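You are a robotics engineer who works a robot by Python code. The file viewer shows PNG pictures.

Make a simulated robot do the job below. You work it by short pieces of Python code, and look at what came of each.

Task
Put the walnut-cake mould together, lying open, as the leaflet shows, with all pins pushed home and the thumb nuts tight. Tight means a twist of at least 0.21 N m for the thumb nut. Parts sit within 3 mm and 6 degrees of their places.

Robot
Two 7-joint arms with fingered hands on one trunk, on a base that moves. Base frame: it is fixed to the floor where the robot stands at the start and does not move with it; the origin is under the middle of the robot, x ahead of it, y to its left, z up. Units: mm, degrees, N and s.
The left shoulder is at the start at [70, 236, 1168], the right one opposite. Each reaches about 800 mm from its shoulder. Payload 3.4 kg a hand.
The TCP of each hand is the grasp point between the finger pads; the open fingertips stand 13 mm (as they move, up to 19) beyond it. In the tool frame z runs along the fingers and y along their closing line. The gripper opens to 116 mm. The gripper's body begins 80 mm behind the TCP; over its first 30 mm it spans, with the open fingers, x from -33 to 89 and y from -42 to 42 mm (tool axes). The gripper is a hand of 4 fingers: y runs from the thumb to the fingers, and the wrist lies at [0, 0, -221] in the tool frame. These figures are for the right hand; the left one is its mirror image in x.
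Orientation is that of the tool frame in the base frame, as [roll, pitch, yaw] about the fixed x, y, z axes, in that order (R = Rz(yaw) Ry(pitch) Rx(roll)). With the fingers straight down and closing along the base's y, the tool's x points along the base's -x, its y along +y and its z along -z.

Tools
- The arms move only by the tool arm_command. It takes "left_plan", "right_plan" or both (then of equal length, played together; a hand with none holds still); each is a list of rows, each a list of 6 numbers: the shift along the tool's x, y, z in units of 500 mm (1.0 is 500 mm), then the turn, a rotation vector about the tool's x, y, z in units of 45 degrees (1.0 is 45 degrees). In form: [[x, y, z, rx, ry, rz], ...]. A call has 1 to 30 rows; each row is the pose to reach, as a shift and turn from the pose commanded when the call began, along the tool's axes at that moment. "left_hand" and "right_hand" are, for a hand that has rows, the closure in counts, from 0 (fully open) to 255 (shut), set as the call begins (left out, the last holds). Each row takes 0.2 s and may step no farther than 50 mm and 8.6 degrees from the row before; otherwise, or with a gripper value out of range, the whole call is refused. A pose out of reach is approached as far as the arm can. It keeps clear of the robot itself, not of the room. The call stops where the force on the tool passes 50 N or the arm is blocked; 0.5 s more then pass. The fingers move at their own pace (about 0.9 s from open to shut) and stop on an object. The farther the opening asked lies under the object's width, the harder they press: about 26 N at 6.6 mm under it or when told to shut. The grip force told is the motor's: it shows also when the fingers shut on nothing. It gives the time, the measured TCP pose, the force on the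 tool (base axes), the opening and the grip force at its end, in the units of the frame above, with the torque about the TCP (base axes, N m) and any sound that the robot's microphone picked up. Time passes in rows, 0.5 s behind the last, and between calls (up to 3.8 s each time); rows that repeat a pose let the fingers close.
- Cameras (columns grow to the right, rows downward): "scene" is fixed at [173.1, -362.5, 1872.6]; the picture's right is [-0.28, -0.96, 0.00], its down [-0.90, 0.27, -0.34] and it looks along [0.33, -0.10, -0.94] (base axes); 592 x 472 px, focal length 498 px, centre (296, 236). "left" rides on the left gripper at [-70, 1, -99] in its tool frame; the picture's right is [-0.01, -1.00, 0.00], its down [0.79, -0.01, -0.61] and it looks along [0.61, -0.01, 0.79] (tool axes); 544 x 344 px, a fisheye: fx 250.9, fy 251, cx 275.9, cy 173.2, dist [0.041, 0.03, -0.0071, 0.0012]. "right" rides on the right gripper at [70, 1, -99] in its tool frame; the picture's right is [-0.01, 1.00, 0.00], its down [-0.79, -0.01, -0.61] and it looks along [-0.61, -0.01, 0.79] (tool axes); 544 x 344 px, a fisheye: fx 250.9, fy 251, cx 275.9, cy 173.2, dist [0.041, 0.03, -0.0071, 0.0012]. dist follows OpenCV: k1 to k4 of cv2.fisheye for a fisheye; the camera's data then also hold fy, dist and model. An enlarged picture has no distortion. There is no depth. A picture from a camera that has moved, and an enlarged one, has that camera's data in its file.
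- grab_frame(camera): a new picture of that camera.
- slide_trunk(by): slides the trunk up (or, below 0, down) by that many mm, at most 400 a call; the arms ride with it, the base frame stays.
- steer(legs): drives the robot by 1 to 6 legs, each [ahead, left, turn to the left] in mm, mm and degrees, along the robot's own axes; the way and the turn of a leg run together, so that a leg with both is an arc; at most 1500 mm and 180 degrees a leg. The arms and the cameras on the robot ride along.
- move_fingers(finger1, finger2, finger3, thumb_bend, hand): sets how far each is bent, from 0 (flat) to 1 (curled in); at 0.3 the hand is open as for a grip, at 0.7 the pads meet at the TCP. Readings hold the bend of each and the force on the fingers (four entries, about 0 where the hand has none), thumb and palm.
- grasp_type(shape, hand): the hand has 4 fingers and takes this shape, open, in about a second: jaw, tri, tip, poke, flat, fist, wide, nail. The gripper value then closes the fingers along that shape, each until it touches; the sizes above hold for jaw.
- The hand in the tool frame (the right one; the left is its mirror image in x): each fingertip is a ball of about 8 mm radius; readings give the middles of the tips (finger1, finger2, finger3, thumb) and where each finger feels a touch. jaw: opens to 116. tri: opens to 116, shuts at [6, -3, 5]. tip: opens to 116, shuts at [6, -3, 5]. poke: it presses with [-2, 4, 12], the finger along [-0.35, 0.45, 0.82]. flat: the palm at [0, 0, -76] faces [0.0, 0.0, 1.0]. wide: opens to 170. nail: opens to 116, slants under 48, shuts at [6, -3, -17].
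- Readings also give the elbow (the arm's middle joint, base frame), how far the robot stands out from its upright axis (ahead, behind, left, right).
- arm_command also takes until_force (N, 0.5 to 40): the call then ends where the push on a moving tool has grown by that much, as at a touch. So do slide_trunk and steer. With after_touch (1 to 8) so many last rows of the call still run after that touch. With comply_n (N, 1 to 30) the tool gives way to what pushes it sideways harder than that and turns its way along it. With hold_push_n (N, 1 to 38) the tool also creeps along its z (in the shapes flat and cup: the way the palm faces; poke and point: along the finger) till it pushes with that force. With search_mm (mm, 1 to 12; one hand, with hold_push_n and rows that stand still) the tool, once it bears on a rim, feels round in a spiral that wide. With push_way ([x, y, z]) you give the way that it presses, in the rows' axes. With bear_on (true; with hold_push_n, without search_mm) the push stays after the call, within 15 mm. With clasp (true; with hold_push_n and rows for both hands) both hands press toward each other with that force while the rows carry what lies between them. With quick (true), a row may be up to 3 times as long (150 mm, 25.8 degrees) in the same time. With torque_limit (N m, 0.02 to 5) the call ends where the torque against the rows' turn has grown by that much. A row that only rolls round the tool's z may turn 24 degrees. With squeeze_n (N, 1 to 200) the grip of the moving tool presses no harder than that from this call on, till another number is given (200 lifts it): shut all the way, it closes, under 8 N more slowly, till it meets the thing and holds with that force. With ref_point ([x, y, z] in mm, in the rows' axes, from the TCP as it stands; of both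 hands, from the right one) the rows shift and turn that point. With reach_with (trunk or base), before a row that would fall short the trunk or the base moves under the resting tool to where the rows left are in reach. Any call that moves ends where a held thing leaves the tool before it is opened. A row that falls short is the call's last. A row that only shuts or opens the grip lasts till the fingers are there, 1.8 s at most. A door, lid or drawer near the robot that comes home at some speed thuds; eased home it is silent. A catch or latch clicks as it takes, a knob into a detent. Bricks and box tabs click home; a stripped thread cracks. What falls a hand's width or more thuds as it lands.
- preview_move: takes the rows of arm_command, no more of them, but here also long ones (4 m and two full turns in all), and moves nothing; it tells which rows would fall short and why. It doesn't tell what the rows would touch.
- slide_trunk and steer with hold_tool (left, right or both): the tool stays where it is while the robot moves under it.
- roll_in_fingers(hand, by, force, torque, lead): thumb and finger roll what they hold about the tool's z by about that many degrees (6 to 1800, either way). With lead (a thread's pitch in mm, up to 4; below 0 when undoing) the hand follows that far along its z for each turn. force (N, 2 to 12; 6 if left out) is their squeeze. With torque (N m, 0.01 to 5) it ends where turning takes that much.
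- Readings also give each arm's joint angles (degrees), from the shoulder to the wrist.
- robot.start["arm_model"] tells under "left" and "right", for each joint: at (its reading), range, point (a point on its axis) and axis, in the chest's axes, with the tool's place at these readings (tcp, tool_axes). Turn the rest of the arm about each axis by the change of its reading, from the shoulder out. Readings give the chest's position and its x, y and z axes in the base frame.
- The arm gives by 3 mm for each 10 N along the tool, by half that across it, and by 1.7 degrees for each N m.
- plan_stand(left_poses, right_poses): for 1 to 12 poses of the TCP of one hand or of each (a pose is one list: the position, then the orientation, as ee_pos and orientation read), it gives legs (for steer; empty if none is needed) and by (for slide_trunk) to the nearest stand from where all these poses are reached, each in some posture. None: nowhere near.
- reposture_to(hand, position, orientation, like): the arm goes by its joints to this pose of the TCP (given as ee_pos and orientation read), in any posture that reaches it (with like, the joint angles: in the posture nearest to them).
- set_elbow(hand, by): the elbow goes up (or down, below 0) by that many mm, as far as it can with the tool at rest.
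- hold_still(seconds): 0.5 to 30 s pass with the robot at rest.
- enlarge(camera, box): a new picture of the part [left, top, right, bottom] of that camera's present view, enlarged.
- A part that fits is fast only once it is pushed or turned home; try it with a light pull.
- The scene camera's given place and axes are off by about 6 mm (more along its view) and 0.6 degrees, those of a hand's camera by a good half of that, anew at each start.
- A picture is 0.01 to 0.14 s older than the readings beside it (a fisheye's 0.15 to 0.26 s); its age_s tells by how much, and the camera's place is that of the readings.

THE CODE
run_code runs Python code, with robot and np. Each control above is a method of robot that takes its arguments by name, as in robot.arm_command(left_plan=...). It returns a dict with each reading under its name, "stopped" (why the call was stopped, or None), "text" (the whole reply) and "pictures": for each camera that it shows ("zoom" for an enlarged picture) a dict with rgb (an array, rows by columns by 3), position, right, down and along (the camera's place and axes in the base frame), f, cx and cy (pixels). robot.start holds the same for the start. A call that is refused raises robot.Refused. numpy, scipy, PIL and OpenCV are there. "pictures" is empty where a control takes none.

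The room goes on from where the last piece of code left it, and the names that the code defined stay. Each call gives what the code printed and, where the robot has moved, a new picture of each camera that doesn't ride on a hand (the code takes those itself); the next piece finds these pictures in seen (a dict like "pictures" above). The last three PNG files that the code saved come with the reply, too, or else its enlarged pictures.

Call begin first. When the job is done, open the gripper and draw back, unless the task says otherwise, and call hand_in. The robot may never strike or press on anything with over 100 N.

Request:
begin()

```text
The code runs in /workdir/runs/start0.
t: 0.0
left_ee_pos: [407.5, -59.4, 1103.2]
left_orientation: [179.9, -0.1, 180.0]
left_wrist_force: [-0.2, 0.1, -0.5]
left_moment: [0.0, 0.02, 0.01]
left_finger_gap: 115.9
left_finger_force: 0.0
left_shape: jaw
left_bend: [0.3, 0.3, 0.3, 0.3]
left_finger forces: [0.0, 0.0, 0.1, 0.0, 0.0, 0.1]
left_fingertips: [[-18.8, 65.4, 4.4], [18.9, 66.2, 4.8], [18.9, -66.7, 5.0], [-19.3, -65.9, 5.0]]
left_joint angles: [98.2, 2.4, -70.9, 82.5, -84.1, 110.2, -7.4]
left_elbow: [338.6, 222.4, 1217.5]
right_ee_pos: [214.9, -672.5, 1049.3]
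right_orientation: [179.9, -0.1, 179.9]
right_wrist_force: [0.1, 0.6, 0.2]
right_moment: [0.0, 0.02, -0.01]
right_finger_gap: 116.1
right_finger_force: 0.0
right_shape: jaw
right_bend: [0.3, 0.3, 0.3, 0.3]
right_finger forces: [0.0, 0.0, 0.0, 0.0, 0.0, 0.0]
right_fingertips: [[18.9, 65.1, 5.2], [-19.0, 66.2, 4.6], [-19.5, -65.8, 5.0], [19.2, -66.8, 5.3]]
right_joint angles: [41.2, 127.4, -57.5, 84.0, -61.9, 84.1, 53.5]
right_elbow: [-14.6, -469.2, 1290.4]
trunk travel left (down, up): [-675.0, 265.0]
robot x, y, heading: [-1.7, -1.3, 0.0]
stands out: [503.0, 263.0, 296.0, 747.0]
chest position: [1.5, -2.6, 1168.8]
chest axes: [[1.0, 0.0, -0.0017], [0.0, 1.0, 0.0022], [0.0017, -0.0022, 1.0]]
at 0 s; pictures: scene
```

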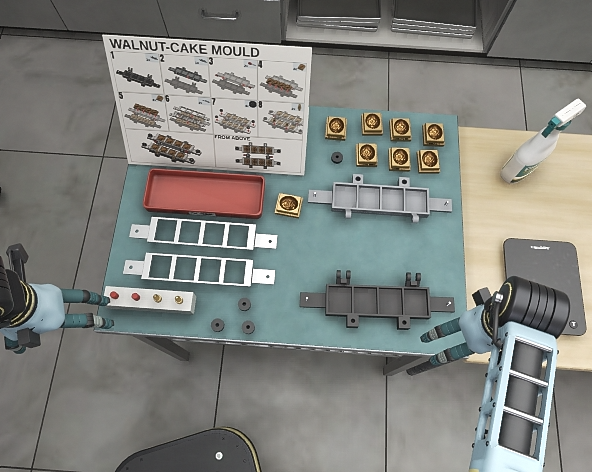

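```python
from PIL import Image
import cv2
def save(p,name,scale=1):
    im=Image.fromarray(p['rgb'])
    if scale!=1: im=im.resize((int(im.width*scale),int(im.height*scale)),Image.LANCZOS)
    im.save(name)
r=robot.enlarge(camera='scene',box=[100,30,315,180])
p=r['pictures']['zoom']; print(p['rgb'].shape, {k:v for k,v in p.items() if k!='rgb'})
save(p,'a.png')
r=robot.enlarge(camera='scene',box=[105,50,210,130])
save(r['pictures']['zoom'],'b.png')
r=robot.enlarge(camera='scene',box=[205,55,310,135])
save(r['pictures']['zoom'],'c.png')
print(robot.start.keys())
print(robot.start['arm_model'])
```

```text
(472, 592, 3) {'position': array([ 173.1, -362.5, 1872.6]), 'right': array([-0.2844, -0.9587,  0.    ]), 'down': array([-0.9003,  0.2671, -0.3437]), 'along': array([ 0.3295, -0.0978, -0.9391]), 'f': 1372.0, 'cx': 539.7, 'cy': 596.7, 'age_s': 0.023}
dict_keys(['stopped', 'text', 't', 'left_ee_pos', 'left_orientation', 'left_wrist_force', 'left_moment', 'left_finger_gap', 'left_finger_force', 'left_shape', 'left_bend', 'left_finger forces', 'left_fingertips', 'left_joint angles', 'left_elbow', 'right_ee_pos', 'right_orientation', 'right_wrist_force', 'right_moment', 'right_finger_gap', 'right_finger_force', 'right_shape', 'right_bend', 'right_finger forces', 'right_fingertips', 'right_joint angles', 'right_elbow', 'trunk travel left (down, up)', 'robot x, y, heading', 'stands out', 'chest position', 'chest axes', 'pictures', 'arm_model'])
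{'left': {'at': [98.16, 2.39, -70.86, 82.52, -84.08, 110.15, -7.42], 'range': [[-66.0, 170.0], [-23.0, 147.0], [-147.0, 147.0], [2.0, 144.0], [-164.0, 164.0], [-115.0, 115.0], [-172.0, 172.0]], 'point': [[68.0, 171.8, -0.2], [68.0, 238.7, -0.3], [149.1, 242.1, 11.5], [338.2, 223.1, 48.4], [378.1, 137.6, 85.1], [403.0, -54.3, 156.9], [403.1, -54.5, 101.9]], 'axis': [[0.0, -1.0, 0.0022], [-0.1437, 0.0022, 0.9896], [-0.9888, -0.0421, -0.1435], [0.1493, -0.3296, -0.9322], [-0.1208, 0.9297, -0.348], [0.9916, 0.1296, 0.0023], [-0.0027, 0.0034, 1.0]], 'slides': [False, False, False, False, False, False, False], 'tcp': [403.6, -55.1, -64.5], 'tool_axes': [[-1.0, -0.0005, -0.0027], [-0.0005, 1.0, -0.0034], [0.0027, -0.0034, -1.0]]}, 'right': {'at': [41.24, 127.37, -57.46, 83.99, -61.87, 84.15, 53.47], 'range': [[-66.0, 170.0], [-23.0, 147.0], [-147.0, 147.0], [2.0, 144.0], [-164.0, 164.0], [-115.0, 115.0], [-172.0, 172.0]], 'point': [[68.0, -166.6, 0.6], [68.0, -233.5, 0.7], [35.1, -298.6, 38.3], [-17.4, -465.3, 121.7], [46.3, -543.9, 125.6], [211.3, -666.2, 105.4], [211.5, -666.3, 50.4]], 'axis': [[0.0, -1.0, 0.0022], [-0.7509, -0.0015, -0.6605], [-0.4009, -0.7937, 0.4575], [0.3507, 0.3284, 0.877], [0.7997, -0.5924, -0.098], [0.5952, 0.8036, -0.0013], [0.0024, -0.0034, -1.0]], 'slides': [False, False, False, False, False, False, False], 'tcp': [211.9, -666.9, -116.0], 'tool_axes': [[-1.0, 0.0, -0.0024], [0.0, 1.0, -0.0034], [0.0024, -0.0034, -1.0]]}}
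at 0 s; pictures: a.png, b.png, c.png
```

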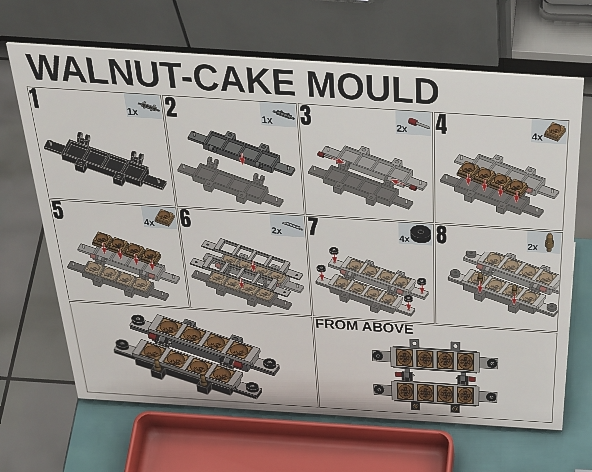

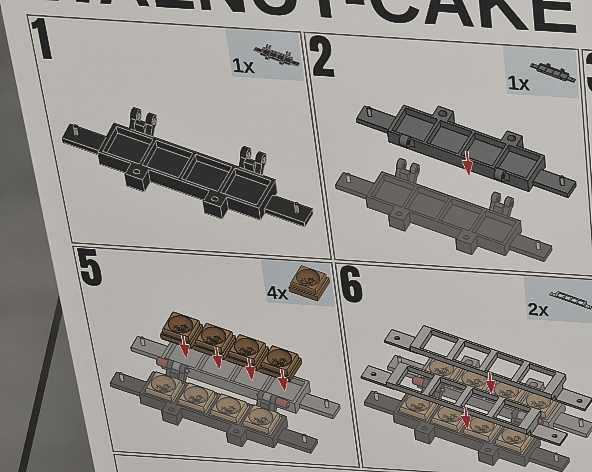

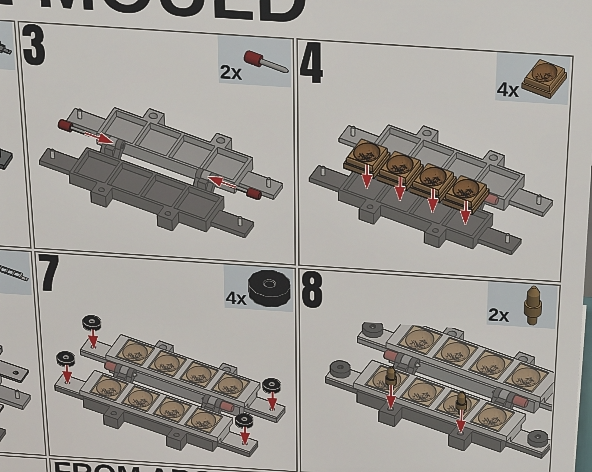

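```python
def zoom(cam,box,name,scale=1):
    r=robot.enlarge(camera=cam,box=list(box))
    p=r['pictures']['zoom']; save(p,name,scale); return p
z1=zoom('scene',[135,120,210,175],'a.png',1.5)
z2=zoom('scene',[215,125,300,180],'b.png',1.5)
z3=zoom('scene',[290,165,465,340],'c.png',2)
```

```text
at 0 s; pictures: a.png, b.png, c.png
```

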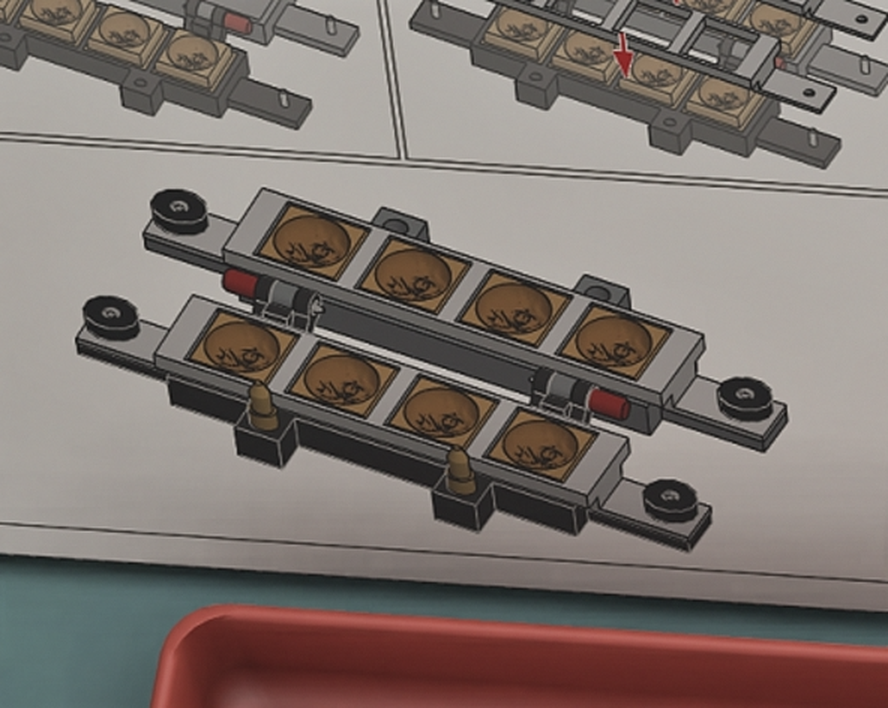

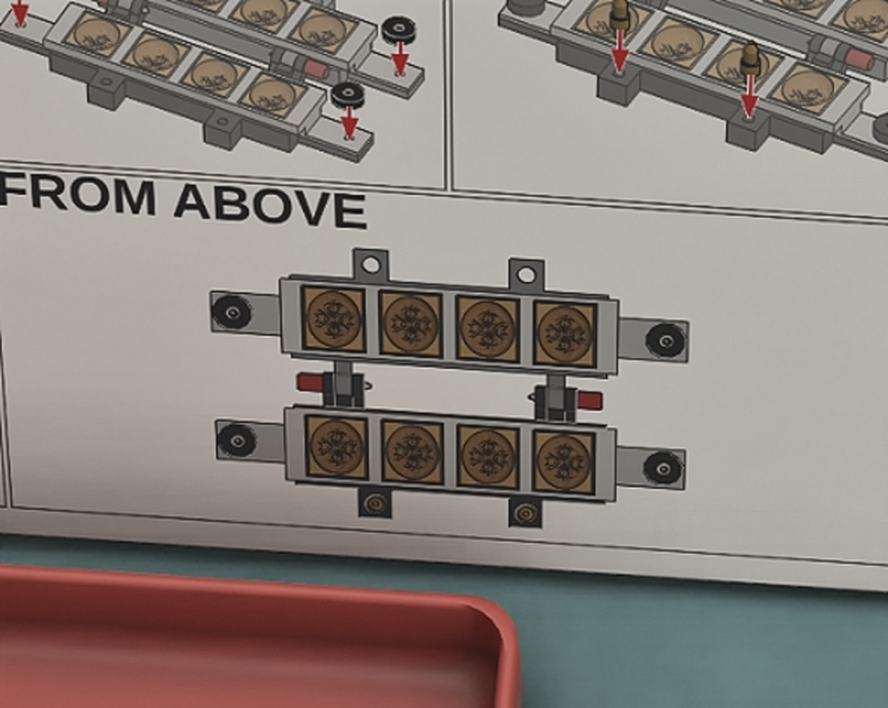

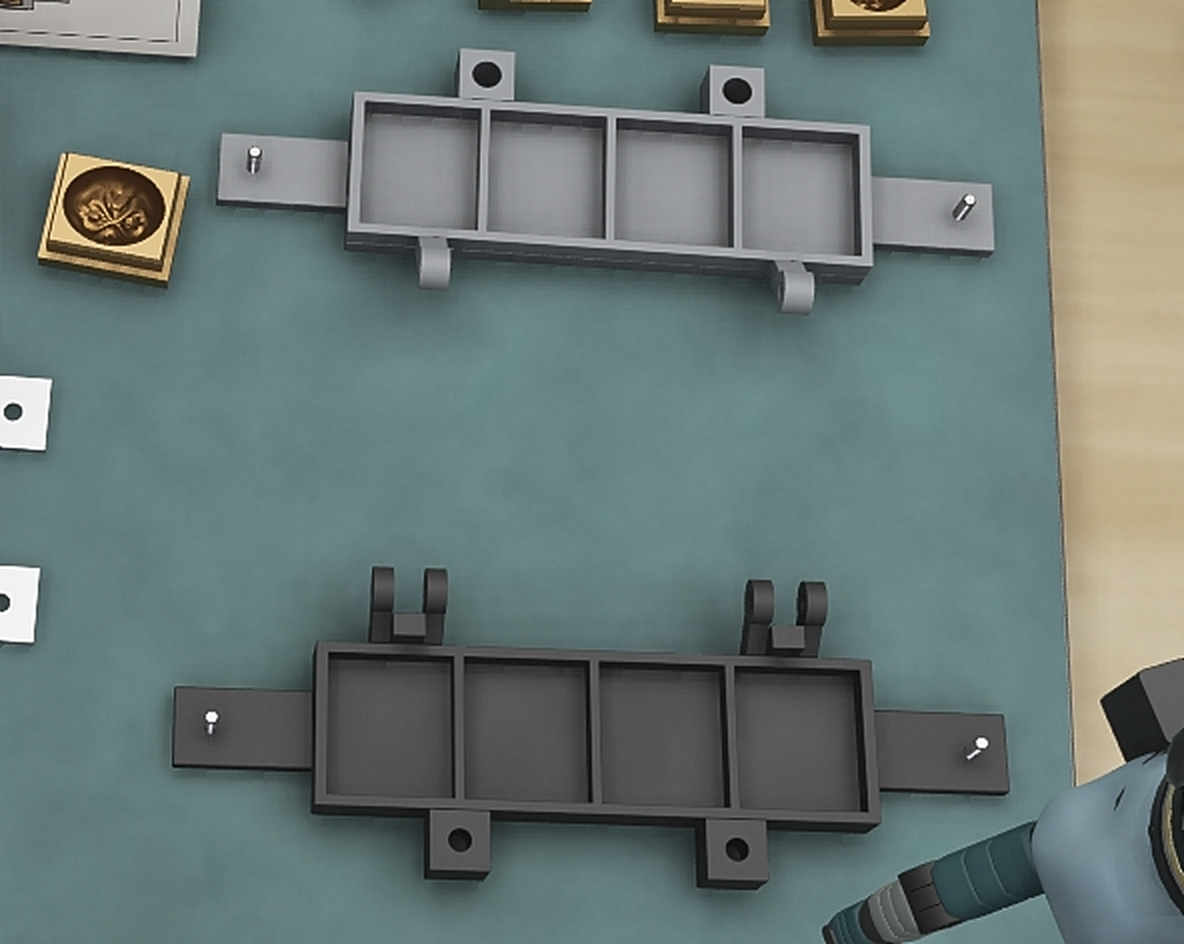

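```python
z4=zoom('scene',[315,100,455,185],'a.png',2)
z5=zoom('scene',[115,185,310,300],'b.png',2)
z6=zoom('scene',[90,270,270,345],'c.png',2)
```

```text
at 0 s; pictures: a.png, b.png, c.png
```

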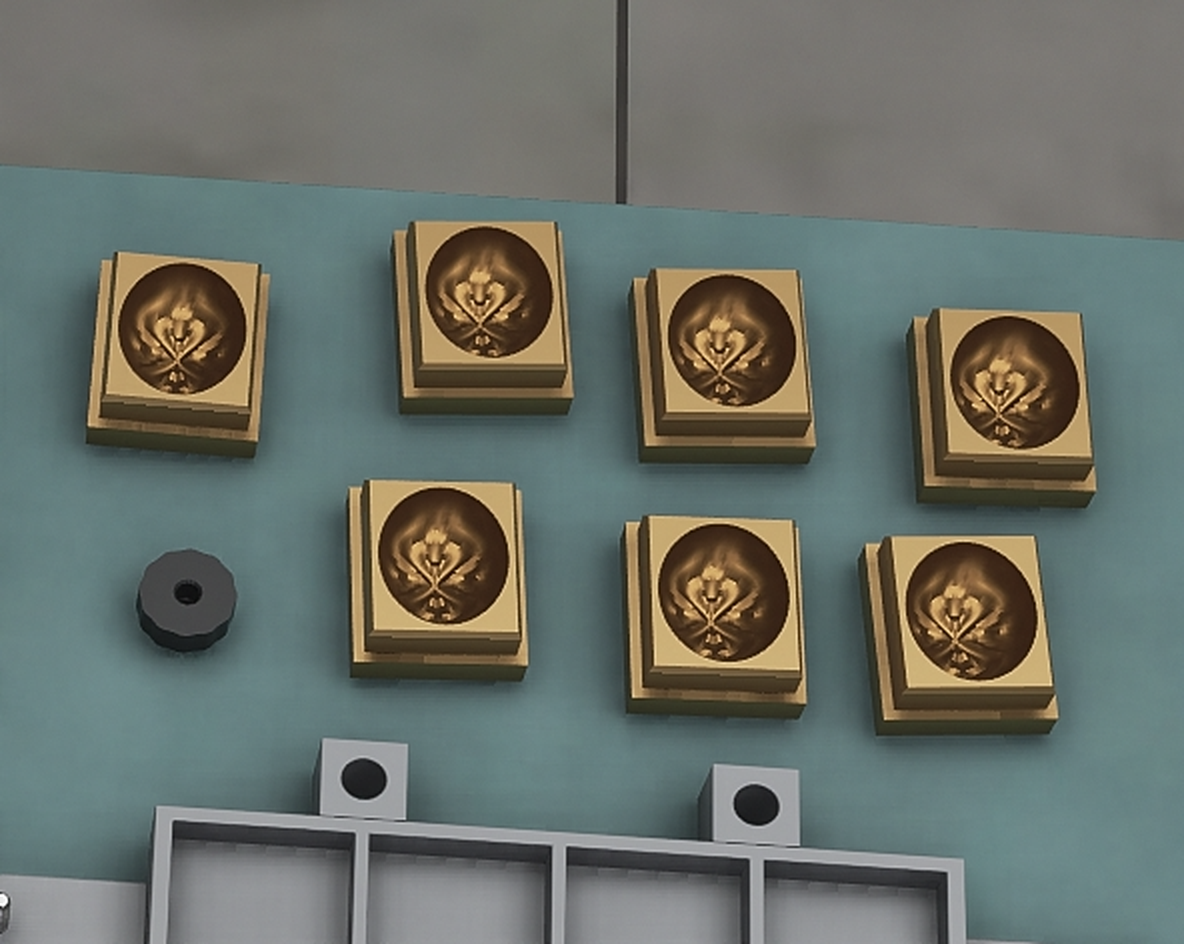

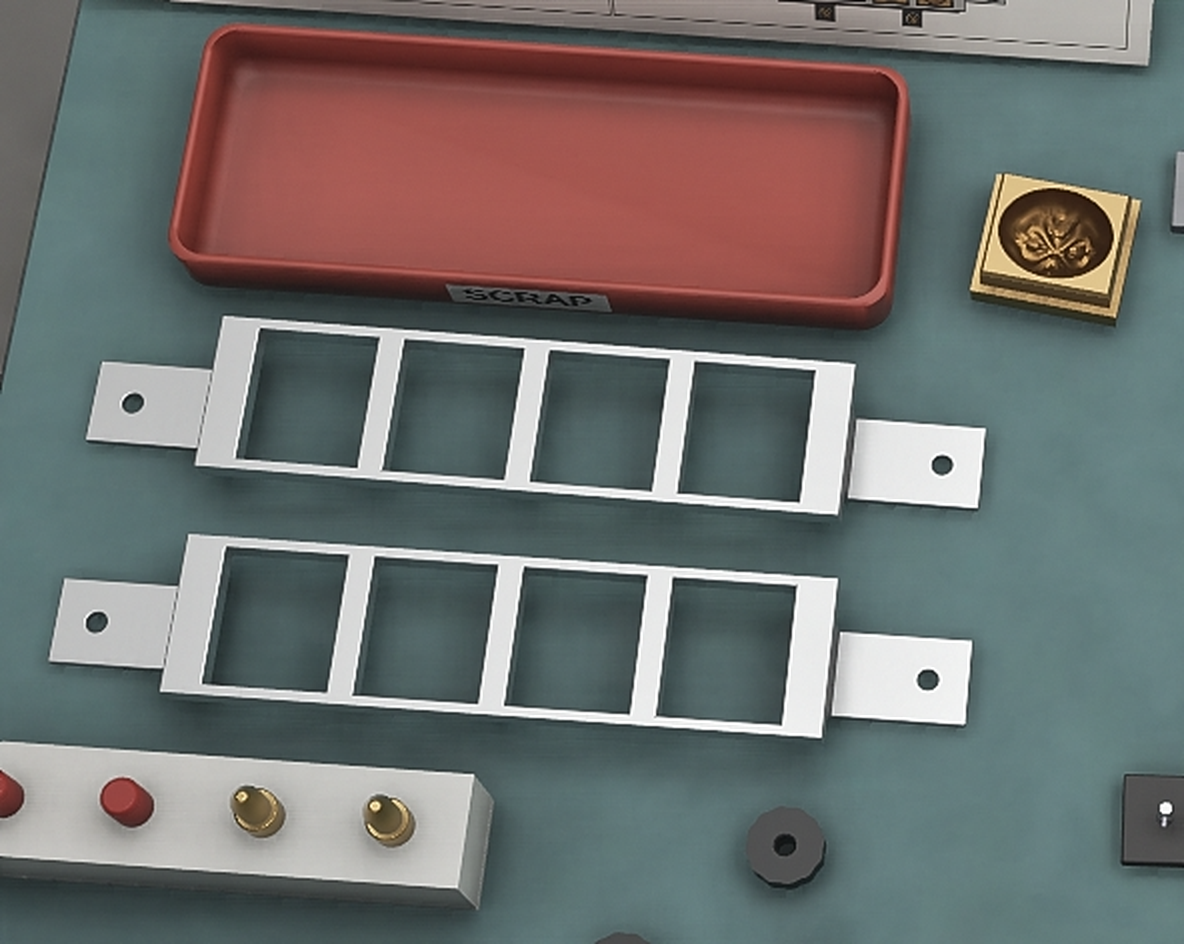

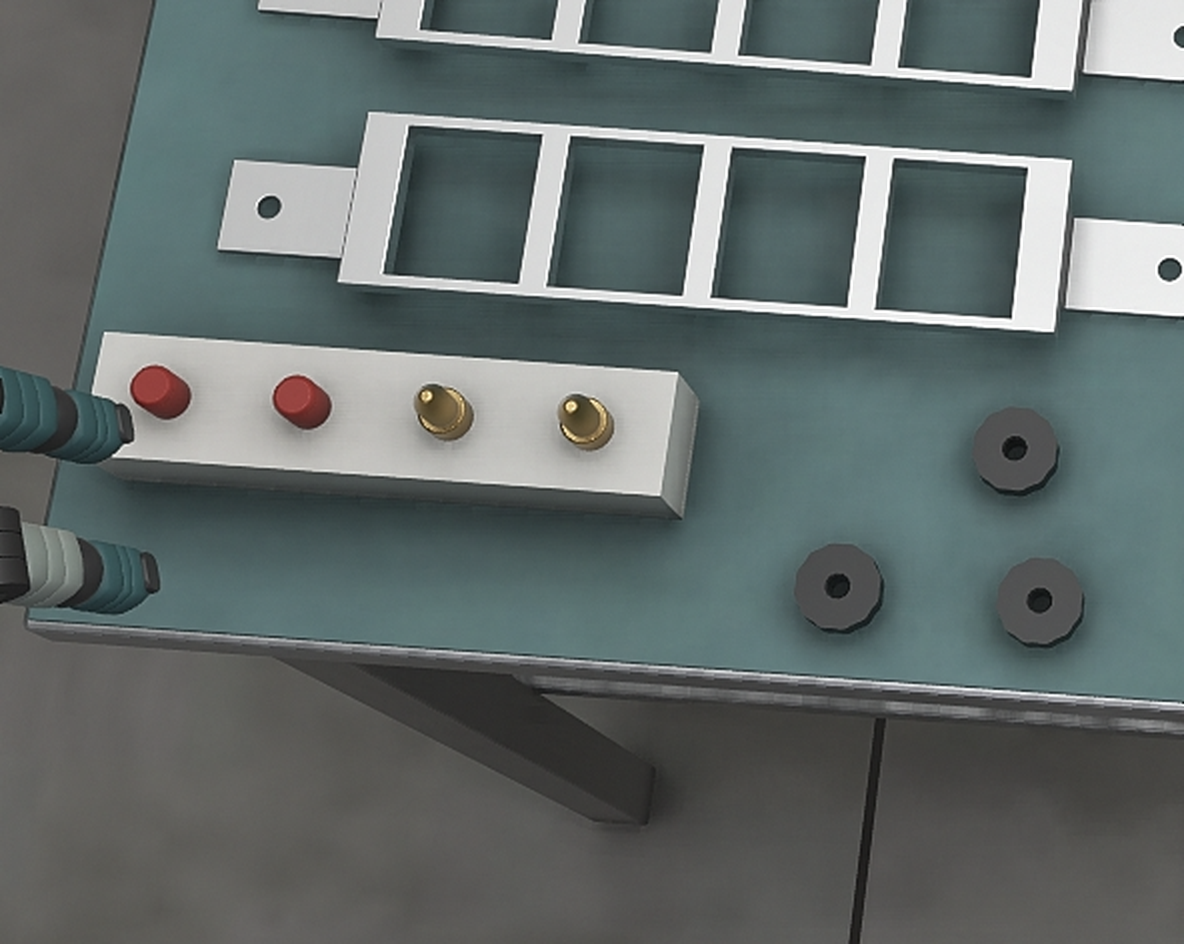

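```python
from scipy.spatial.transform import Rotation as Rot
np.set_printoptions(precision=2,suppress=True,linewidth=160)
def grab(cam,name=None,scale=2):
    r=robot.grab_frame(camera=cam)
    p=r['pictures'][cam]
    if name: save(p,name,scale)
    return p
pl=grab('left','a.png'); pr=grab('right','b.png')
print({k:v for k,v in pl.items() if k!='rgb'})
print({k:v for k,v in pr.items() if k!='rgb'})
S0=robot.start['pictures']['scene']
print({k:v for k,v in S0.items() if k!='rgb'})
import time
```

```text
{'position': array([ 478.8,  -59.7, 1201.2]), 'right': array([ 0.01, -1.  , -0.  ]), 'down': array([-0.79, -0.01,  0.61]), 'along': array([-0.61, -0.  , -0.79]), 'f': 250.9, 'cx': 275.9, 'cy': 173.2, 'fy': 251.0, 'dist': array([ 0.04,  0.03, -0.01,  0.  ]), 'model': 'fisheye', 'age_s': 0.218}
{'position': array([ 146. , -671.2, 1148.7]), 'right': array([0.01, 1.  , 0.  ]), 'down': array([ 0.79, -0.01,  0.61]), 'along': array([ 0.61, -0.01, -0.8 ]), 'f': 250.9, 'cx': 275.9, 'cy': 173.2, 'fy': 251.0, 'dist': array([ 0.04,  0.03, -0.01,  0.  ]), 'model': 'fisheye', 'age_s': 0.203}
{'position': array([ 173.1, -362.5, 1872.6]), 'right': array([-0.28, -0.96,  0.  ]), 'down': array([-0.9 ,  0.27, -0.34]), 'along': array([ 0.33, -0.1 , -0.94]), 'f': 498.3, 'cx': 296.0, 'cy': 236.0, 'age_s': 0.023}
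at 0 s; pictures: a.png, b.png
```

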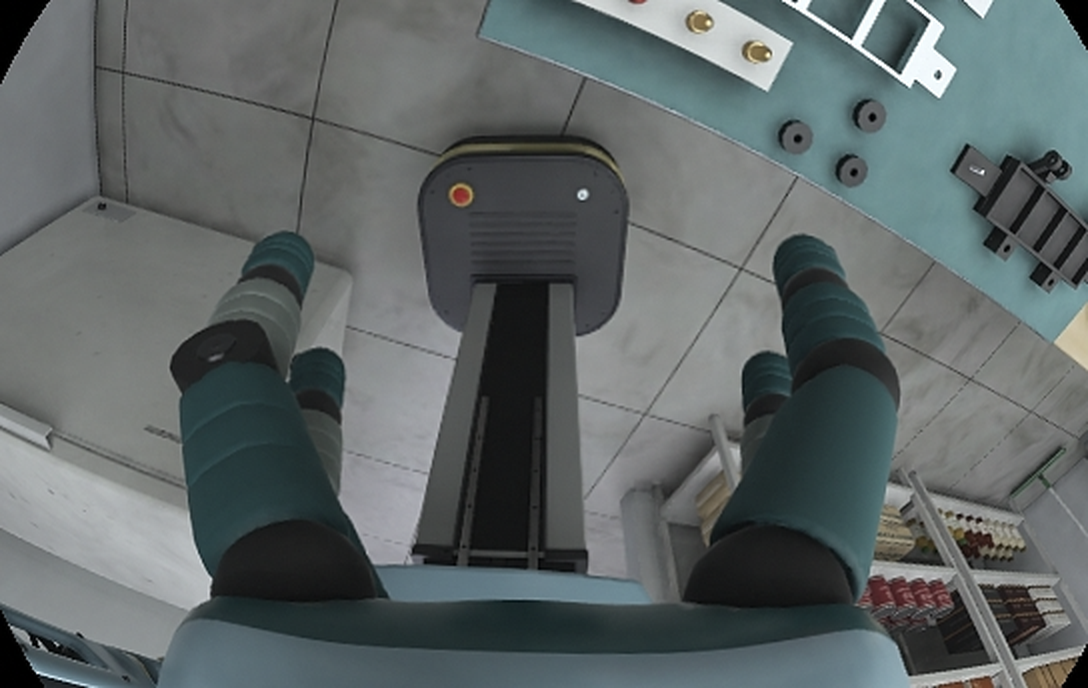

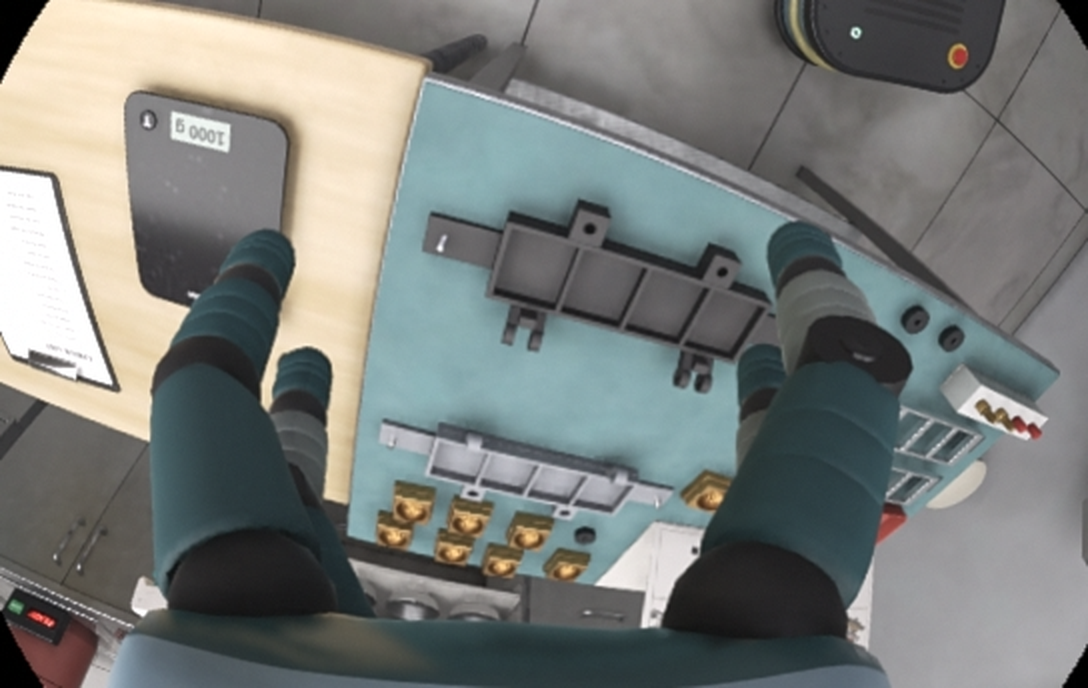

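```python
def ray(p,u,v):
    if p.get('model')=='fisheye':
        x=(u-p['cx'])/p['f']; y=(v-p['cy'])/p['fy']
        td=np.hypot(x,y); k=p['dist']; th=td
        for _ in range(20):
            th=td/(1+k[0]*th**2+k[1]*th**4+k[2]*th**6+k[3]*th**8)
        s=np.sin(th)/max(td,1e-9)
        d=np.array([x*s,y*s,np.cos(th)])
    else:
        d=np.array([(u-p['cx'])/p['f'],(v-p['cy'])/p.get('fy',p['f']),1.])
    w=d[0]*np.array(p['right'])+d[1]*np.array(p['down'])+d[2]*np.array(p['along'])
    return np.array(p['position'],float),w/np.linalg.norm(w)
def proj(p,X):
    X=np.atleast_2d(X)-np.array(p['position'])
    c=X@np.array([p['right'],p['down'],p['along']]).T
    if p.get('model')=='fisheye':
        r=np.hypot(c[:,0],c[:,1]); th=np.arctan2(r,c[:,2]); k=p['dist']
        td=th*(1+k[0]*th**2+k[1]*th**4+k[2]*th**6+k[3]*th**8)
        s=td/np.maximum(r,1e-9)
        return np.stack([p['cx']+p['f']*c[:,0]*s,p['cy']+p['fy']*c[:,1]*s],1)
    return np.stack([p['cx']+p['f']*c[:,0]/c[:,2],p['cy']+p.get('fy',p['f'])*c[:,1]/c[:,2]],1)
def onz(p,u,v,z):
    o,d=ray(p,u,v); return o+d*(z-o[2])/d[2]
def tri(obs):
    A=np.zeros((3,3));b=np.zeros(3);rs=[ray(*o) for o in obs]
    for o,d in rs:
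        M=np.eye(3)-np.outer(d,d);A+=M;b+=M@o
    X=np.linalg.solve(A,b)
    return X,[float(np.linalg.norm(np.cross(X-o,d))) for o,d in rs]
print(tri([(z6,1015/2,448/2),(pl,872/2,117/2)]))
print(tri([(z6,838/2,585/2),(pl,797/2,137/2),(pr,952/2,338/2)]))
print(tri([(z6,1040/2,600/2),(pl,853/2,172/2),(pr,916/2,319/2)]))
print('holes',tri([(z3,737/2,850/2),(pr,590/2,228/2)]),tri([(z3,460/2,840/2),(pr,721/2,271/2)]))
print('corner',tri([(z6,28/2,620/2),(pl,478/2,35/2),(pr,1060/2,372/2)]))
print('ear',tri([(z3,1009/2,791/2),(pr,430/2,213/2)]))
```

```text
(array([ 425.08, -321.48,  818.58]), [0.8077357430715579, 0.8077357430715149])
(array([ 399.13, -258.76,  808.64]), [3.9719774241588306, 3.0726966712243646, 3.0120772092429053])
(array([ 375.7 , -320.39,  809.12]), [3.996536270681108, 3.2127293988952785, 3.3625368806621694])
holes (array([ 294.09, -642.05,  807.99]), [3.3996782757506576, 3.399678275750644]) (array([ 328.89, -537.12,  808.78]), [2.8653618318019314, 2.8653618318020153])
corner (array([464.7 ,  -1.47, 795.92]), [4.929384343224663, 4.064634499494144, 2.2589714562364516])
ear (array([ 285.55, -760.94,  795.15]), [4.04729811601114, 4.0472981160111585])
at 0 s; pictures: none, as the robot has not moved
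```

```python
ZT=795
for n,(u,v) in dict(FL=(96,331),FR=(466,354),BR=(457,115),BL=(129,165)).items(): print(n,onz(S0,u,v,ZT))
def P(z,u,v,h,s=2): return onz(z,u/s,v/s,ZT+h)
print('dark')
for n,u,v,h in [('bTL',316,643,18),('bTR',872,661,18),('bBL',312,806,18),('bBR',880,823,18),('eL1',175,687,6),('eL2',173,766,6),('eR1',1004,714,6),('eR2',1009,791,6),('hole1',460,840,18),('hole2',737,850,18),('stud1',211,718,24),('stud2',981,744,24),('k1',383,585,30),('k2',436,587,30),('k3',760,597,30),('k4',813,599,30)]: print(n,P(z3,u,v,h))
print('light')
for n,u,v,h in [('bTL',355,93,18),('bTR',870,126,18),('bBL',346,232,18),('bBR',873,265,18),('k1',434,260,30),('k2',797,285,30),('stud1',255,152,24),('stud2',968,201,24)]: print(n,P(z3,u,v,h))
print('ins')
for u,v in [(183,328),(489,291),(731,340),(1014,382),(443,556),(724,592),(970,611)]: print(P(z4,u,v,20))
print(P(z5,1056,232,20))
print([P(z4,u,v,0) for u,v in [(400,414),(571,413)]],[P(z4,u,v,20) for u,v in [(414,363),(565,364),(556,222),(411,221)]])
print('nut',P(z4,187,592,12))
print('frames',[P(z6,u,v,h) for u,v,h in [(268,207,3),(1169,268,3),(369,113,20),(1072,159,20),(1055,331,20),(339,282,20)]])
print('pins',[P(z6,u,v,50) for u,v in [(153,385),(295,395),(427,395),(571,407)]])
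print('block',[P(z6,u,v,35) for u,v in [(105,333),(678,373),(661,495)]],P(z6,683,519,0))
```

```text
FL [464.87  -0.04 795.  ]
FR [ 193.46 -744.36  795.  ]
BR [ 747.68 -957.46  795.  ]
BL [ 842.68 -138.    795.  ]
dark
bTL [ 418.4  -504.51  813.  ]
bTR [ 347.31 -717.83  813.  ]
bBL [ 355.45 -482.73  813.  ]
bBR [ 285.01 -696.34  813.  ]
eL1 [ 419.95 -445.39  801.  ]
eL2 [ 388.96 -435.26  801.  ]
eR1 [ 313.43 -765.03  801.  ]
eR2 [ 283.58 -754.69  801.  ]
hole1 [ 325.93 -534.69  813.  ]
hole2 [ 291.09 -638.23  813.  ]
stud1 [ 399.59 -454.14  819.  ]
stud2 [ 302.39 -744.77  819.  ]
k1 [ 430.88 -536.18  825.  ]
k2 [ 424.   -556.44  825.  ]
k3 [ 382.87 -680.37  825.  ]
k4 [ 376.02 -700.56  825.  ]
light
bTL [ 649.09 -596.13  813.  ]
bTR [ 570.23 -805.99  813.  ]
bBL [ 587.35 -572.    813.  ]
bBR [ 508.84 -782.84  813.  ]
k1 [ 559.87 -601.28  825.  ]
k2 [ 505.64 -744.04  825.  ]
stud1 [ 631.83 -544.77  819.  ]
stud2 [ 523.02 -830.5   819.  ]
ins
[ 793.33 -650.81  815.  ]
[ 779.83 -740.33  815.  ]
[ 744.21 -802.19  815.  ]
[ 707.72 -875.72  815.  ]
[ 700.75 -698.36  815.  ]
[ 667.12 -770.97  815.  ]
[ 641.59 -835.62  815.  ]
[ 626.97 -480.09  815.  ]
[array([ 759.06, -708.3 ,  795.  ]), array([ 745.09, -756.61,  795.  ])] [array([ 763.11, -711.35,  815.  ]), array([ 750.34, -753.2 ,  815.  ]), array([ 796.48, -767.11,  815.  ]), array([ 808.92, -726.38,  815.  ])]
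nut [ 714.53 -626.85  807.  ]
frames [array([584.08, -97.51, 798.  ]), array([ 475.87, -386.6 ,  798.  ]), array([ 600.75, -140.38,  815.  ]), array([ 517.1 , -364.93,  815.  ]), array([ 461.01, -344.26,  815.  ]), array([ 545.07, -119.82,  815.  ])]
pins [array([517.78, -63.41, 845.  ]), array([ 501.62, -106.42,  845.  ]), array([ 489.62, -146.89,  845.  ]), array([ 472.68, -190.23,  845.  ])]
block [array([544.53, -46.85, 830.  ]), array([ 478.22, -223.4 ,  830.  ]), array([ 440.57, -209.5 ,  830.  ])] [ 439.63 -209.62  795.  ]
at 0 s; pictures: none, as the robot has not moved
```

```python
print('light on base',tri([(S0,218.5,456),(pl,583/2,195/2),(pr,856/2,33/2)]))
zb=tri([(S0,218.5,456),(pl,583/2,195/2),(pr,856/2,33/2)])[0][2]
for n,u,v in [('front',525,137),('right',628,230),('left',420,230),('col L',472,282),('col R',577,282),('fr corner',605,152)]: print(n,onz(pl,u/2,v/2,zb))
C=np.array([351.5,-600.4,0]); HD=-18.4
RT=Rot.from_euler('z',HD,degrees=True).as_matrix()
def toT(p): return (np.asarray(p,float)-C)@RT
def toB(p): return np.asarray(p,float)@RT.T+C
print('legs',toT(onz(S0,186,359,0)),toT(onz(S0,388,373,0)),toT(onz(S0,410,372,0)))
print('bottle',toT(onz(S0,515,172,ZT)),toT(onz(S0,570,108,ZT+240)))
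print('leaflet',toT(onz(S0,129,164,ZT)),toT(onz(S0,304,174,ZT)))
for h in (200,250,300): print(h,toT(onz(S0,103,35,ZT+h)),toT(onz(S0,311,48,ZT+h)))
print('table',[toT(onz(S0,u,v,ZT)) for u,v in [(96,331),(466,354),(457,115),(129,165)]])
print('robot',toT([0,0,0]))
a=zoom('scene',[100,300,480,472],'a.png',2)
```

```text
light on base (array([ 133.64, -119.66,  248.23]), [9.943440022346337, 5.962896999297626, 5.9872377243725525])
front [245.97  -9.93 248.23]
right [  54.34 -220.05  248.23]
left [ 53.45 213.87 248.23]
col L [-73.92 112.26 248.23]
col R [ -72.61 -118.68  248.23]
fr corner [ 218.66 -162.54  248.23]
legs [-53.05 579.54   0.  ] [ -78.56 -159.9     0.  ] [ -72.41 -240.      0.  ]
bottle [ 331.74 -341.23  795.  ] [ 348.9  -352.81 1035.  ]
leaflet [322.83 594.2  795.  ] [309.65 168.2  795.  ]
200 [533.43 619.72 995.  ] [513.09 161.53 995.  ]
250 [ 489.12  594.06 1045.  ] [ 469.93  161.98 1045.  ]
300 [ 444.8   568.41 1095.  ] [ 426.78  162.43 1095.  ]
table [array([-81.93, 605.45, 795.  ]), array([-104.52, -186.48,  795.  ]), array([ 488.63, -213.75,  795.  ]), array([320.11, 593.8 , 795.  ])]
robot [-523.05  458.75    0.  ]
at 0 s; pictures: a.png
```

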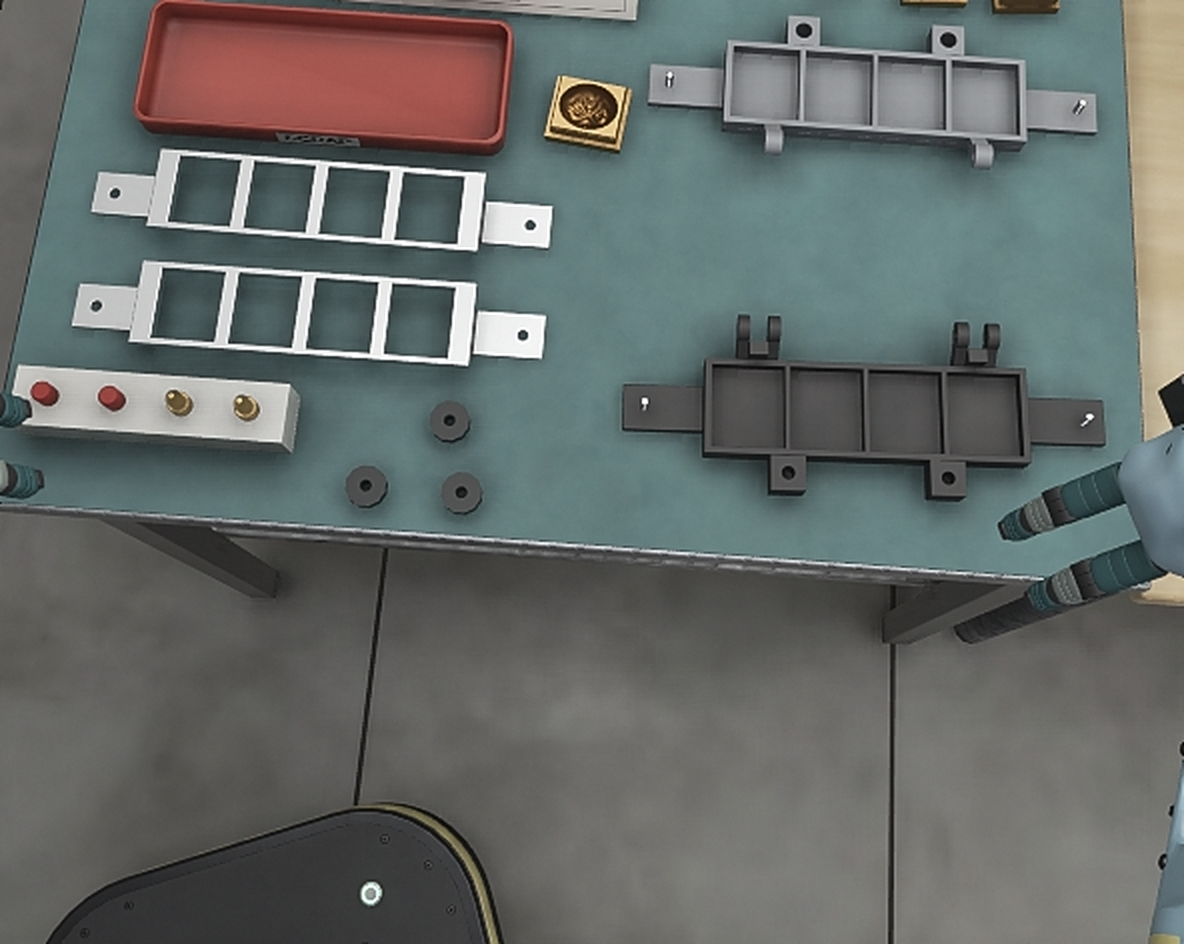

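```python
ST={'r':robot.start}
def upd(r):
    if 'left_ee_pos' in r: ST['r']=r
    return r
def pose(h,r=None):
    r=r or ST['r']
    return np.array(r[h+'_ee_pos'],float),Rot.from_euler('xyz',r[h+'_orientation'],degrees=True).as_matrix()
def poseT(h,r=None):
    p,R=pose(h,r); return toT(p),RT.T@R
def eul(R): return Rot.from_matrix(R).as_euler('xyz',degrees=True)
def base():
    x,y,hd=ST['r']['robot x, y, heading']; return toT([x,y,0])[:2],hd-HD
def show(h,r=None):
    r=r or ST['r']; p,R=poseT(h,r)
    print(h,'T',p,'eul',eul(R),'F',np.array(r[h+'_wrist_force'])@RT,'M',np.array(r[h+'_moment'])@RT,'gap',r[h+'_finger_gap'],'gf',r[h+'_finger_force'],'stop',r.get('stopped'))
def drive_to(X,Y,hd=0,**kw):
    b,h=base()
    d=Rot.from_euler('z',-h,degrees=True).as_matrix()[:2,:2]@(np.array([X,Y])-b)
    legs=[[float(d[0]),float(d[1]),0.]]
    if abs(hd-h)>0.7: legs.append([0,0,float(hd-h)])
    r=upd(robot.steer(legs=legs,**kw)); print('base',base(),r['stopped']); return r
r=upd(robot.steer(legs=[[0,0,-18.4]])); print(r['text'])
r=drive_to(-410,110)
show('left');show('right')
```

```text
t: 1.8
left_ee_pos: [366.4, -187.6, 1101.7]
left_orientation: [179.9, -0.1, 161.5]
left_wrist_force: [0.7, -0.1, 0.3]
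left_moment: [0.0, 0.0, -0.03]
left_finger_gap: 115.9
left_finger_force: 0.0
left_shape: jaw
left_bend: [0.3, 0.3, 0.3, 0.3]
left_finger forces: [0.0, 0.0, 0.1, 0.0, 0.0, 0.1]
left_fingertips: [[-18.8, 65.4, 4.4], [18.9, 66.2, 4.8], [18.9, -66.7, 5.0], [-19.3, -65.9, 5.0]]
left_joint angles: [98.2, 2.3, -70.9, 82.4, -84.0, 110.2, -7.4]
left_elbow: [394.1, 100.6, 1217.0]
right_ee_pos: [-9.1, -706.6, 1048.8]
right_orientation: [180.0, -0.1, 161.5]
right_wrist_force: [-0.2, 0.8, 0.7]
right_moment: [0.0, -0.01, -0.05]
right_finger_gap: 116.1
right_finger_force: 0.1
right_shape: jaw
right_bend: [0.3, 0.3, 0.3, 0.3]
right_finger forces: [0.0, 0.0, 0.0, 0.1, 0.0, 0.0]
right_fingertips: [[18.9, 65.1, 5.2], [-19.0, 66.2, 4.6], [-19.5, -65.8, 5.0], [19.2, -66.8, 5.3]]
right_joint angles: [41.2, 127.3, -57.4, 83.8, -61.8, 84.3, 53.4]
right_elbow: [-163.9, -440.7, 1292.6]
trunk travel left (down, up): [-675.0, 265.0]
robot x, y, heading: [-3.8, -0.8, -18.3]
stands out: [503.0, 263.0, 295.0, 748.0]
chest position: [1.3, -2.4, 1167.9]
chest axes: [[0.9483, -0.3175, -0.0015], [0.3175, 0.9482, 0.0024], [0.0006, -0.0028, 1.0]]
base (array([-405.56,  112.86]), -0.20000000000000284) None
left T [  -0.63   54.8  1101.9 ] eul [179.9  -0.1 179.9] F [-0.06 -1.08  0.6 ] M [-0.01 -0.    0.  ] gap 115.9 gf 0.0 stop None
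right T [-194.38 -556.51 1048.9 ] eul [179.9  -0.1 179.8] F [ 0.19 -0.57 -0.4 ] M [-0.03  0.01  0.01] gap 116.1 gf 0.1 stop None
at 5 s; pictures: scene
```

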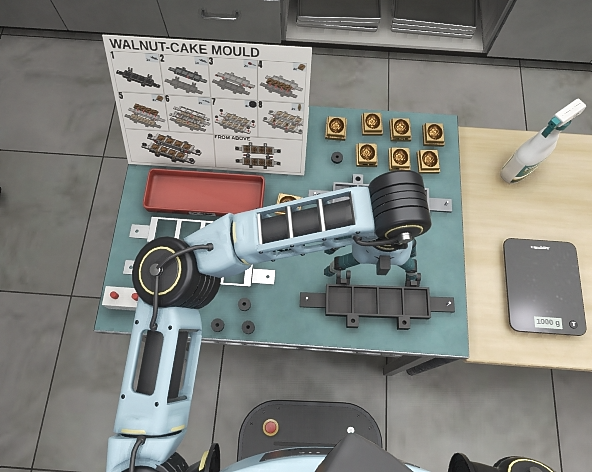

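```python
R0=np.diag([-1.,1,-1])
def Rx(a): return Rot.from_euler('x',a,degrees=True).as_matrix()
def Ry(a): return Rot.from_euler('y',a,degrees=True).as_matrix()
def Rz(a): return Rot.from_euler('z',a,degrees=True).as_matrix()
def ori(yaw=0,ty=0,tx=0): return Rz(yaw)@R0@Ry(ty)@Rx(tx)
def mkrows(h,p,R=None,step=40,rstep=7,n=None,frm=None):
    p0,R0_=frm or poseT(h)
    if R is None: R=R0_
    d=R0_.T@(np.asarray(p,float)-p0); rv=Rot.from_matrix(R0_.T@R).as_rotvec(degrees=True)
    if n is None: n=int(max(1,np.ceil(np.linalg.norm(d)/step),np.ceil(np.linalg.norm(rv)/rstep)))
    return [[float(x) for x in list(d*i/n/500)+list(rv*i/n/45)] for i in range(1,n+1)]
def cmd(h,rows,grip=None,**kw):
    a={h+'_plan':rows}
    if grip is not None: a[h+'_hand']=int(grip)
    r=upd(robot.arm_command(**a,**kw))
    if r['stopped']: print('STOPPED:',r['stopped'])
    extra=[l for l in r['text'].split('\n') if not any(l.startswith(k) for k in ('t:','left_','right_','trunk travel','robot x','stands out','chest '))]
    if extra: print('TXT:',' | '.join(extra))
    return r
def prev(h,p,R=None,**k):
    r=robot.preview_move(**{h+'_plan':mkrows(h,p,R,**k)[:30] if len(mkrows(h,p,R,**k))<=30 else mkrows(h,p,R,n=30)})
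    return r['text']
def go(h,p,R=None,step=40,rstep=7,grip=None,hold=0,**kw):
    if R is None: R=poseT(h)[1]
    while True:
        rows=mkrows(h,p,R,step,rstep)
        if len(rows)+hold<=30: return cmd(h,rows+[rows[-1]]*hold,grip,**kw)
        r=cmd(h,rows[:min(28,len(rows)-1)],grip,**kw)
        if r['stopped']: return r
print(prev('left',[-50,450,1100],ori(0)))
print(prev('right',[0,-50,1000],ori(0)))
```

```text
every row is in reach
left fingertips at the last pose, as now bent (base frame): [[485.0, -100.0, 1095.0], [449.0, -88.0, 1095.0], [407.0, -213.0, 1095.0], [443.0, -225.0, 1095.0]]
every row is in reach
right fingertips at the last pose, as now bent (base frame): [[338.0, -578.0, 995.0], [374.0, -590.0, 995.0], [332.0, -715.0, 996.0], [296.0, -703.0, 996.0]]
at 5 s; pictures: scene
```

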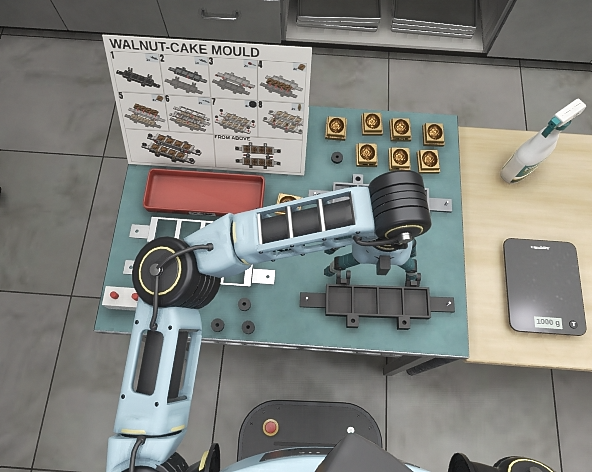

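```python
r=go('left',[-50,480,1080],ori(0)); show('left'); print(r['left_joint angles'],toT(r['left_elbow']))
r=go('right',[-30,-50,1050],ori(0)); 
r=go('right',[0,0,950],ori(0,10));show('right'); print(r['right_joint angles'],toT(r['right_elbow']))
pr=grab('right','a.png')
```

```text
TXT: left joints allow a turn about the tool's z of: [110.0, -220.0]
left T [ -49.07  481.74 1080.8 ] eul [179.9  -0.1 179.8] F [-0.35 -0.54 -0.7 ] M [0.02 0.04 0.  ] gap 115.9 gf 0.0 stop None
[99.5, 86.6, -74.0, 119.3, -76.4, 111.8, -54.5] [-294.63  619.58 1184.8 ]
TXT: right joints allow a turn about the tool's z of: [30.0, -330.0]
TXT: right joints allow a turn about the tool's z of: [20.0, -320.0]
right T [  0.47   0.47 951.1 ] eul [-179.9  -10.  -180. ] F [ 0.38 -0.82 -1.  ] M [-0.   -0.02  0.01] gap 116.1 gf 0.1 stop None
[-65.0, 146.8, 61.3, 106.1, -64.1, 75.7, 151.9] [-113.65 -248.58 1258.7 ]
at 13 s; pictures: scene, a.png
```

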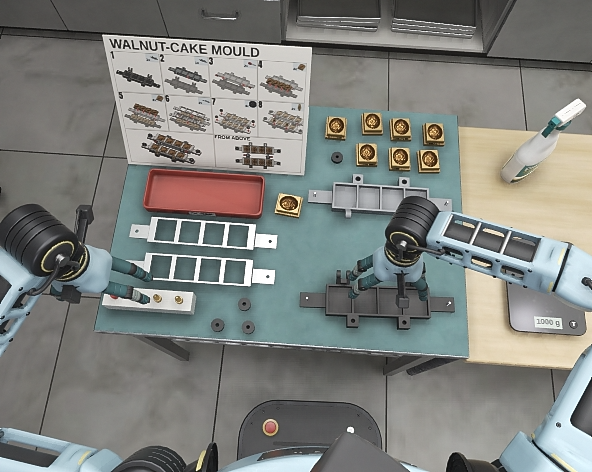

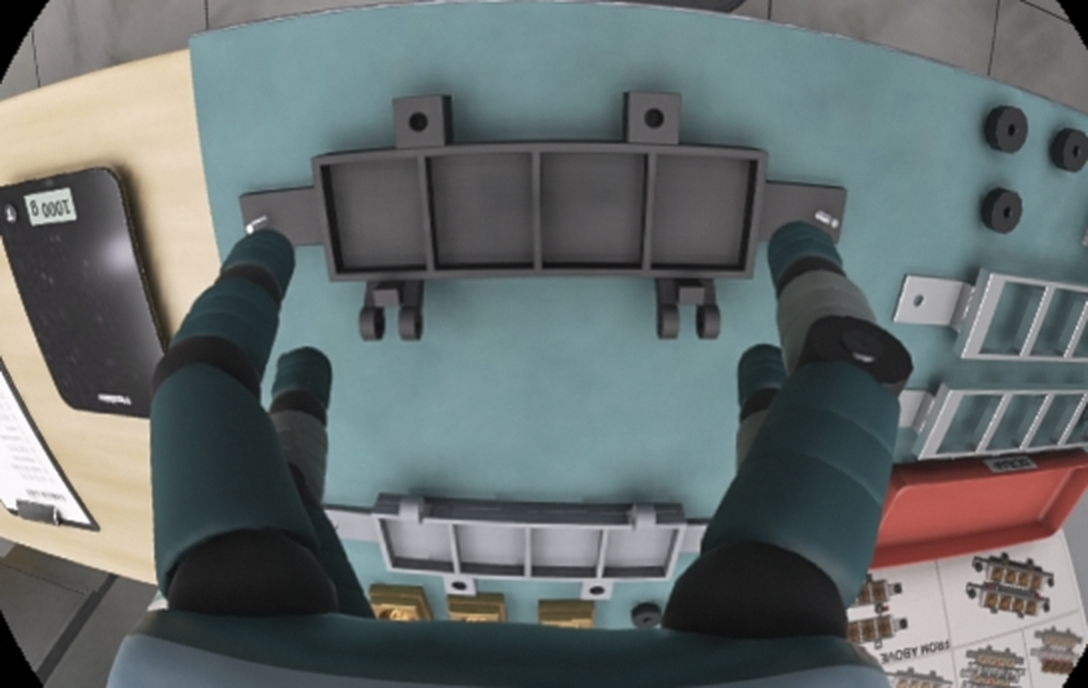

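```python
from scipy.optimize import least_squares
AM=robot.start['arm_model']
def fk(h,q):
    m=AM[h]; R=np.eye(3); t=np.zeros(3); pts=[]
    for i in range(7):
        pt=np.array(m['point'][i]); ax=np.array(m['axis'][i]); ax=ax/np.linalg.norm(ax)
        pts.append(R@pt+t)
        Ri=Rot.from_rotvec(ax*np.radians(q[i]-m['at'][i])).as_matrix()
        t=R@(pt-Ri@pt)+t; R=R@Ri
    return R@np.array(m['tcp'])+t, R@np.array(m['tool_axes']).T, np.array(pts)
def chestT(r=None):
    r=r or ST['r']; return toT(r['chest position']), RT.T@np.array(r['chest axes']).T
def fkT(h,q,ch=None):
    c,Rc=ch or chestT(); p,R,pts=fk(h,q); return Rc@p+c,Rc@R,pts@Rc.T+c
for h in ('left','right'):
    p,R,pts=fkT(h,ST['r'][h+'_joint angles']); print(p,eul(R),poseT(h)[0],pts[3])
print(chestT())
def iks(h,p,R,ch=None,n=25,seed=0,q0=None):
    rg=np.array(AM[h]['range']); rng=np.random.default_rng(seed); out=[]
    mid=rg.mean(1); half=(rg[:,1]-rg[:,0])/2
    def f(q):
        a,B,_=fkT(h,q,ch)
        return np.r_[(a-p),Rot.from_matrix(B.T@R).as_rotvec(degrees=True)*3,0.6*((q-mid)/half)**3]
    for k in range(n):
        s=rng.uniform(rg[:,0]+5,rg[:,1]-5) if (q0 is None or k>0) else np.clip(q0,rg[:,0]+.1,rg[:,1]-.1)
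        o=least_squares(f,s,bounds=(rg[:,0],rg[:,1]),max_nfev=60)
        e=np.linalg.norm(o.fun[:6])
        if e<2:
            mg=np.min(np.minimum(o.x-rg[:,0],rg[:,1]-o.x))
            if not any(np.abs(o.x-x[1]).max()<12 for x in out): out.append((mg,o.x,fkT(h,o.x,ch)[2][3]))
    out.sort(key=lambda x:-x[0]); return out
t0=time.time()
for yaw in (0,90,-90,180):
    print('yaw',yaw)
    for s in iks('right',np.array([50,0,950.]),ori(yaw),n=10)[:4]: print(round(s[0]),s[1].round(),s[2].round())
print(time.time()-t0)
```

```text
[ -51.41  486.71 1081.5 ] [-179.87    0.16  179.89] [ -50.55  484.3  1081.5 ] [-294.71  627.38 1182.76]
[  0.01   3.47 952.12] [-179.75   -9.7  -179.87] [  0.47   0.47 951.1 ] [-111.64 -245.58 1260.81]
(array([-404.29,  117.28, 1169.5 ]), array([[ 1.,  0.,  0.],
       [-0.,  1.,  0.],
       [-0., -0.,  1.]]))
yaw 0
17 [ 83.  38. -82. 103. -94.  95. 155.] [-105. -262. 1148.]
17 [ 124.   27. -130.  103.  -63.   63.  149.] [-116. -223. 1295.]
15 [  77.   37.  -74.  103.   81. -100.  -26.] [-106. -258. 1125.]
0 [-66. 147.  62. 103. -73.  72. 152.] [-110. -245. 1258.]
yaw 90
20 [ 121.   29. -127.  103.  -66.   66.   60.] [-114. -230. 1285.]
16 [  77.   37.  -75.  103.   82.  -99. -116.] [-105. -258. 1127.]
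0 [-66. 147.  62. 103. -73.  72.  62.] [-110. -245. 1258.]
yaw -90
26 [  91.   38.  -91.  103.  -89.   89. -115.] [-104. -263. 1174.]
21 [ 84.  38. -83. 103.  87. -94.  65.] [-104. -262. 1151.]
0 [ -66.  147.   62.  103.  -73.   72. -118.] [-110. -245. 1258.]
yaw 180
29 [ 96.  38. -97. 103. -86.  86. -25.] [-105. -262. 1191.]
0 [-66. 147.  62. 103. 107. -72. 152.] [-110. -245. 1258.]
0 [-66. 147.  62. 103. -73.  72. -28.] [-110. -245. 1258.]
4.231180667877197
at 13 s; pictures: none, as the robot has not moved
```

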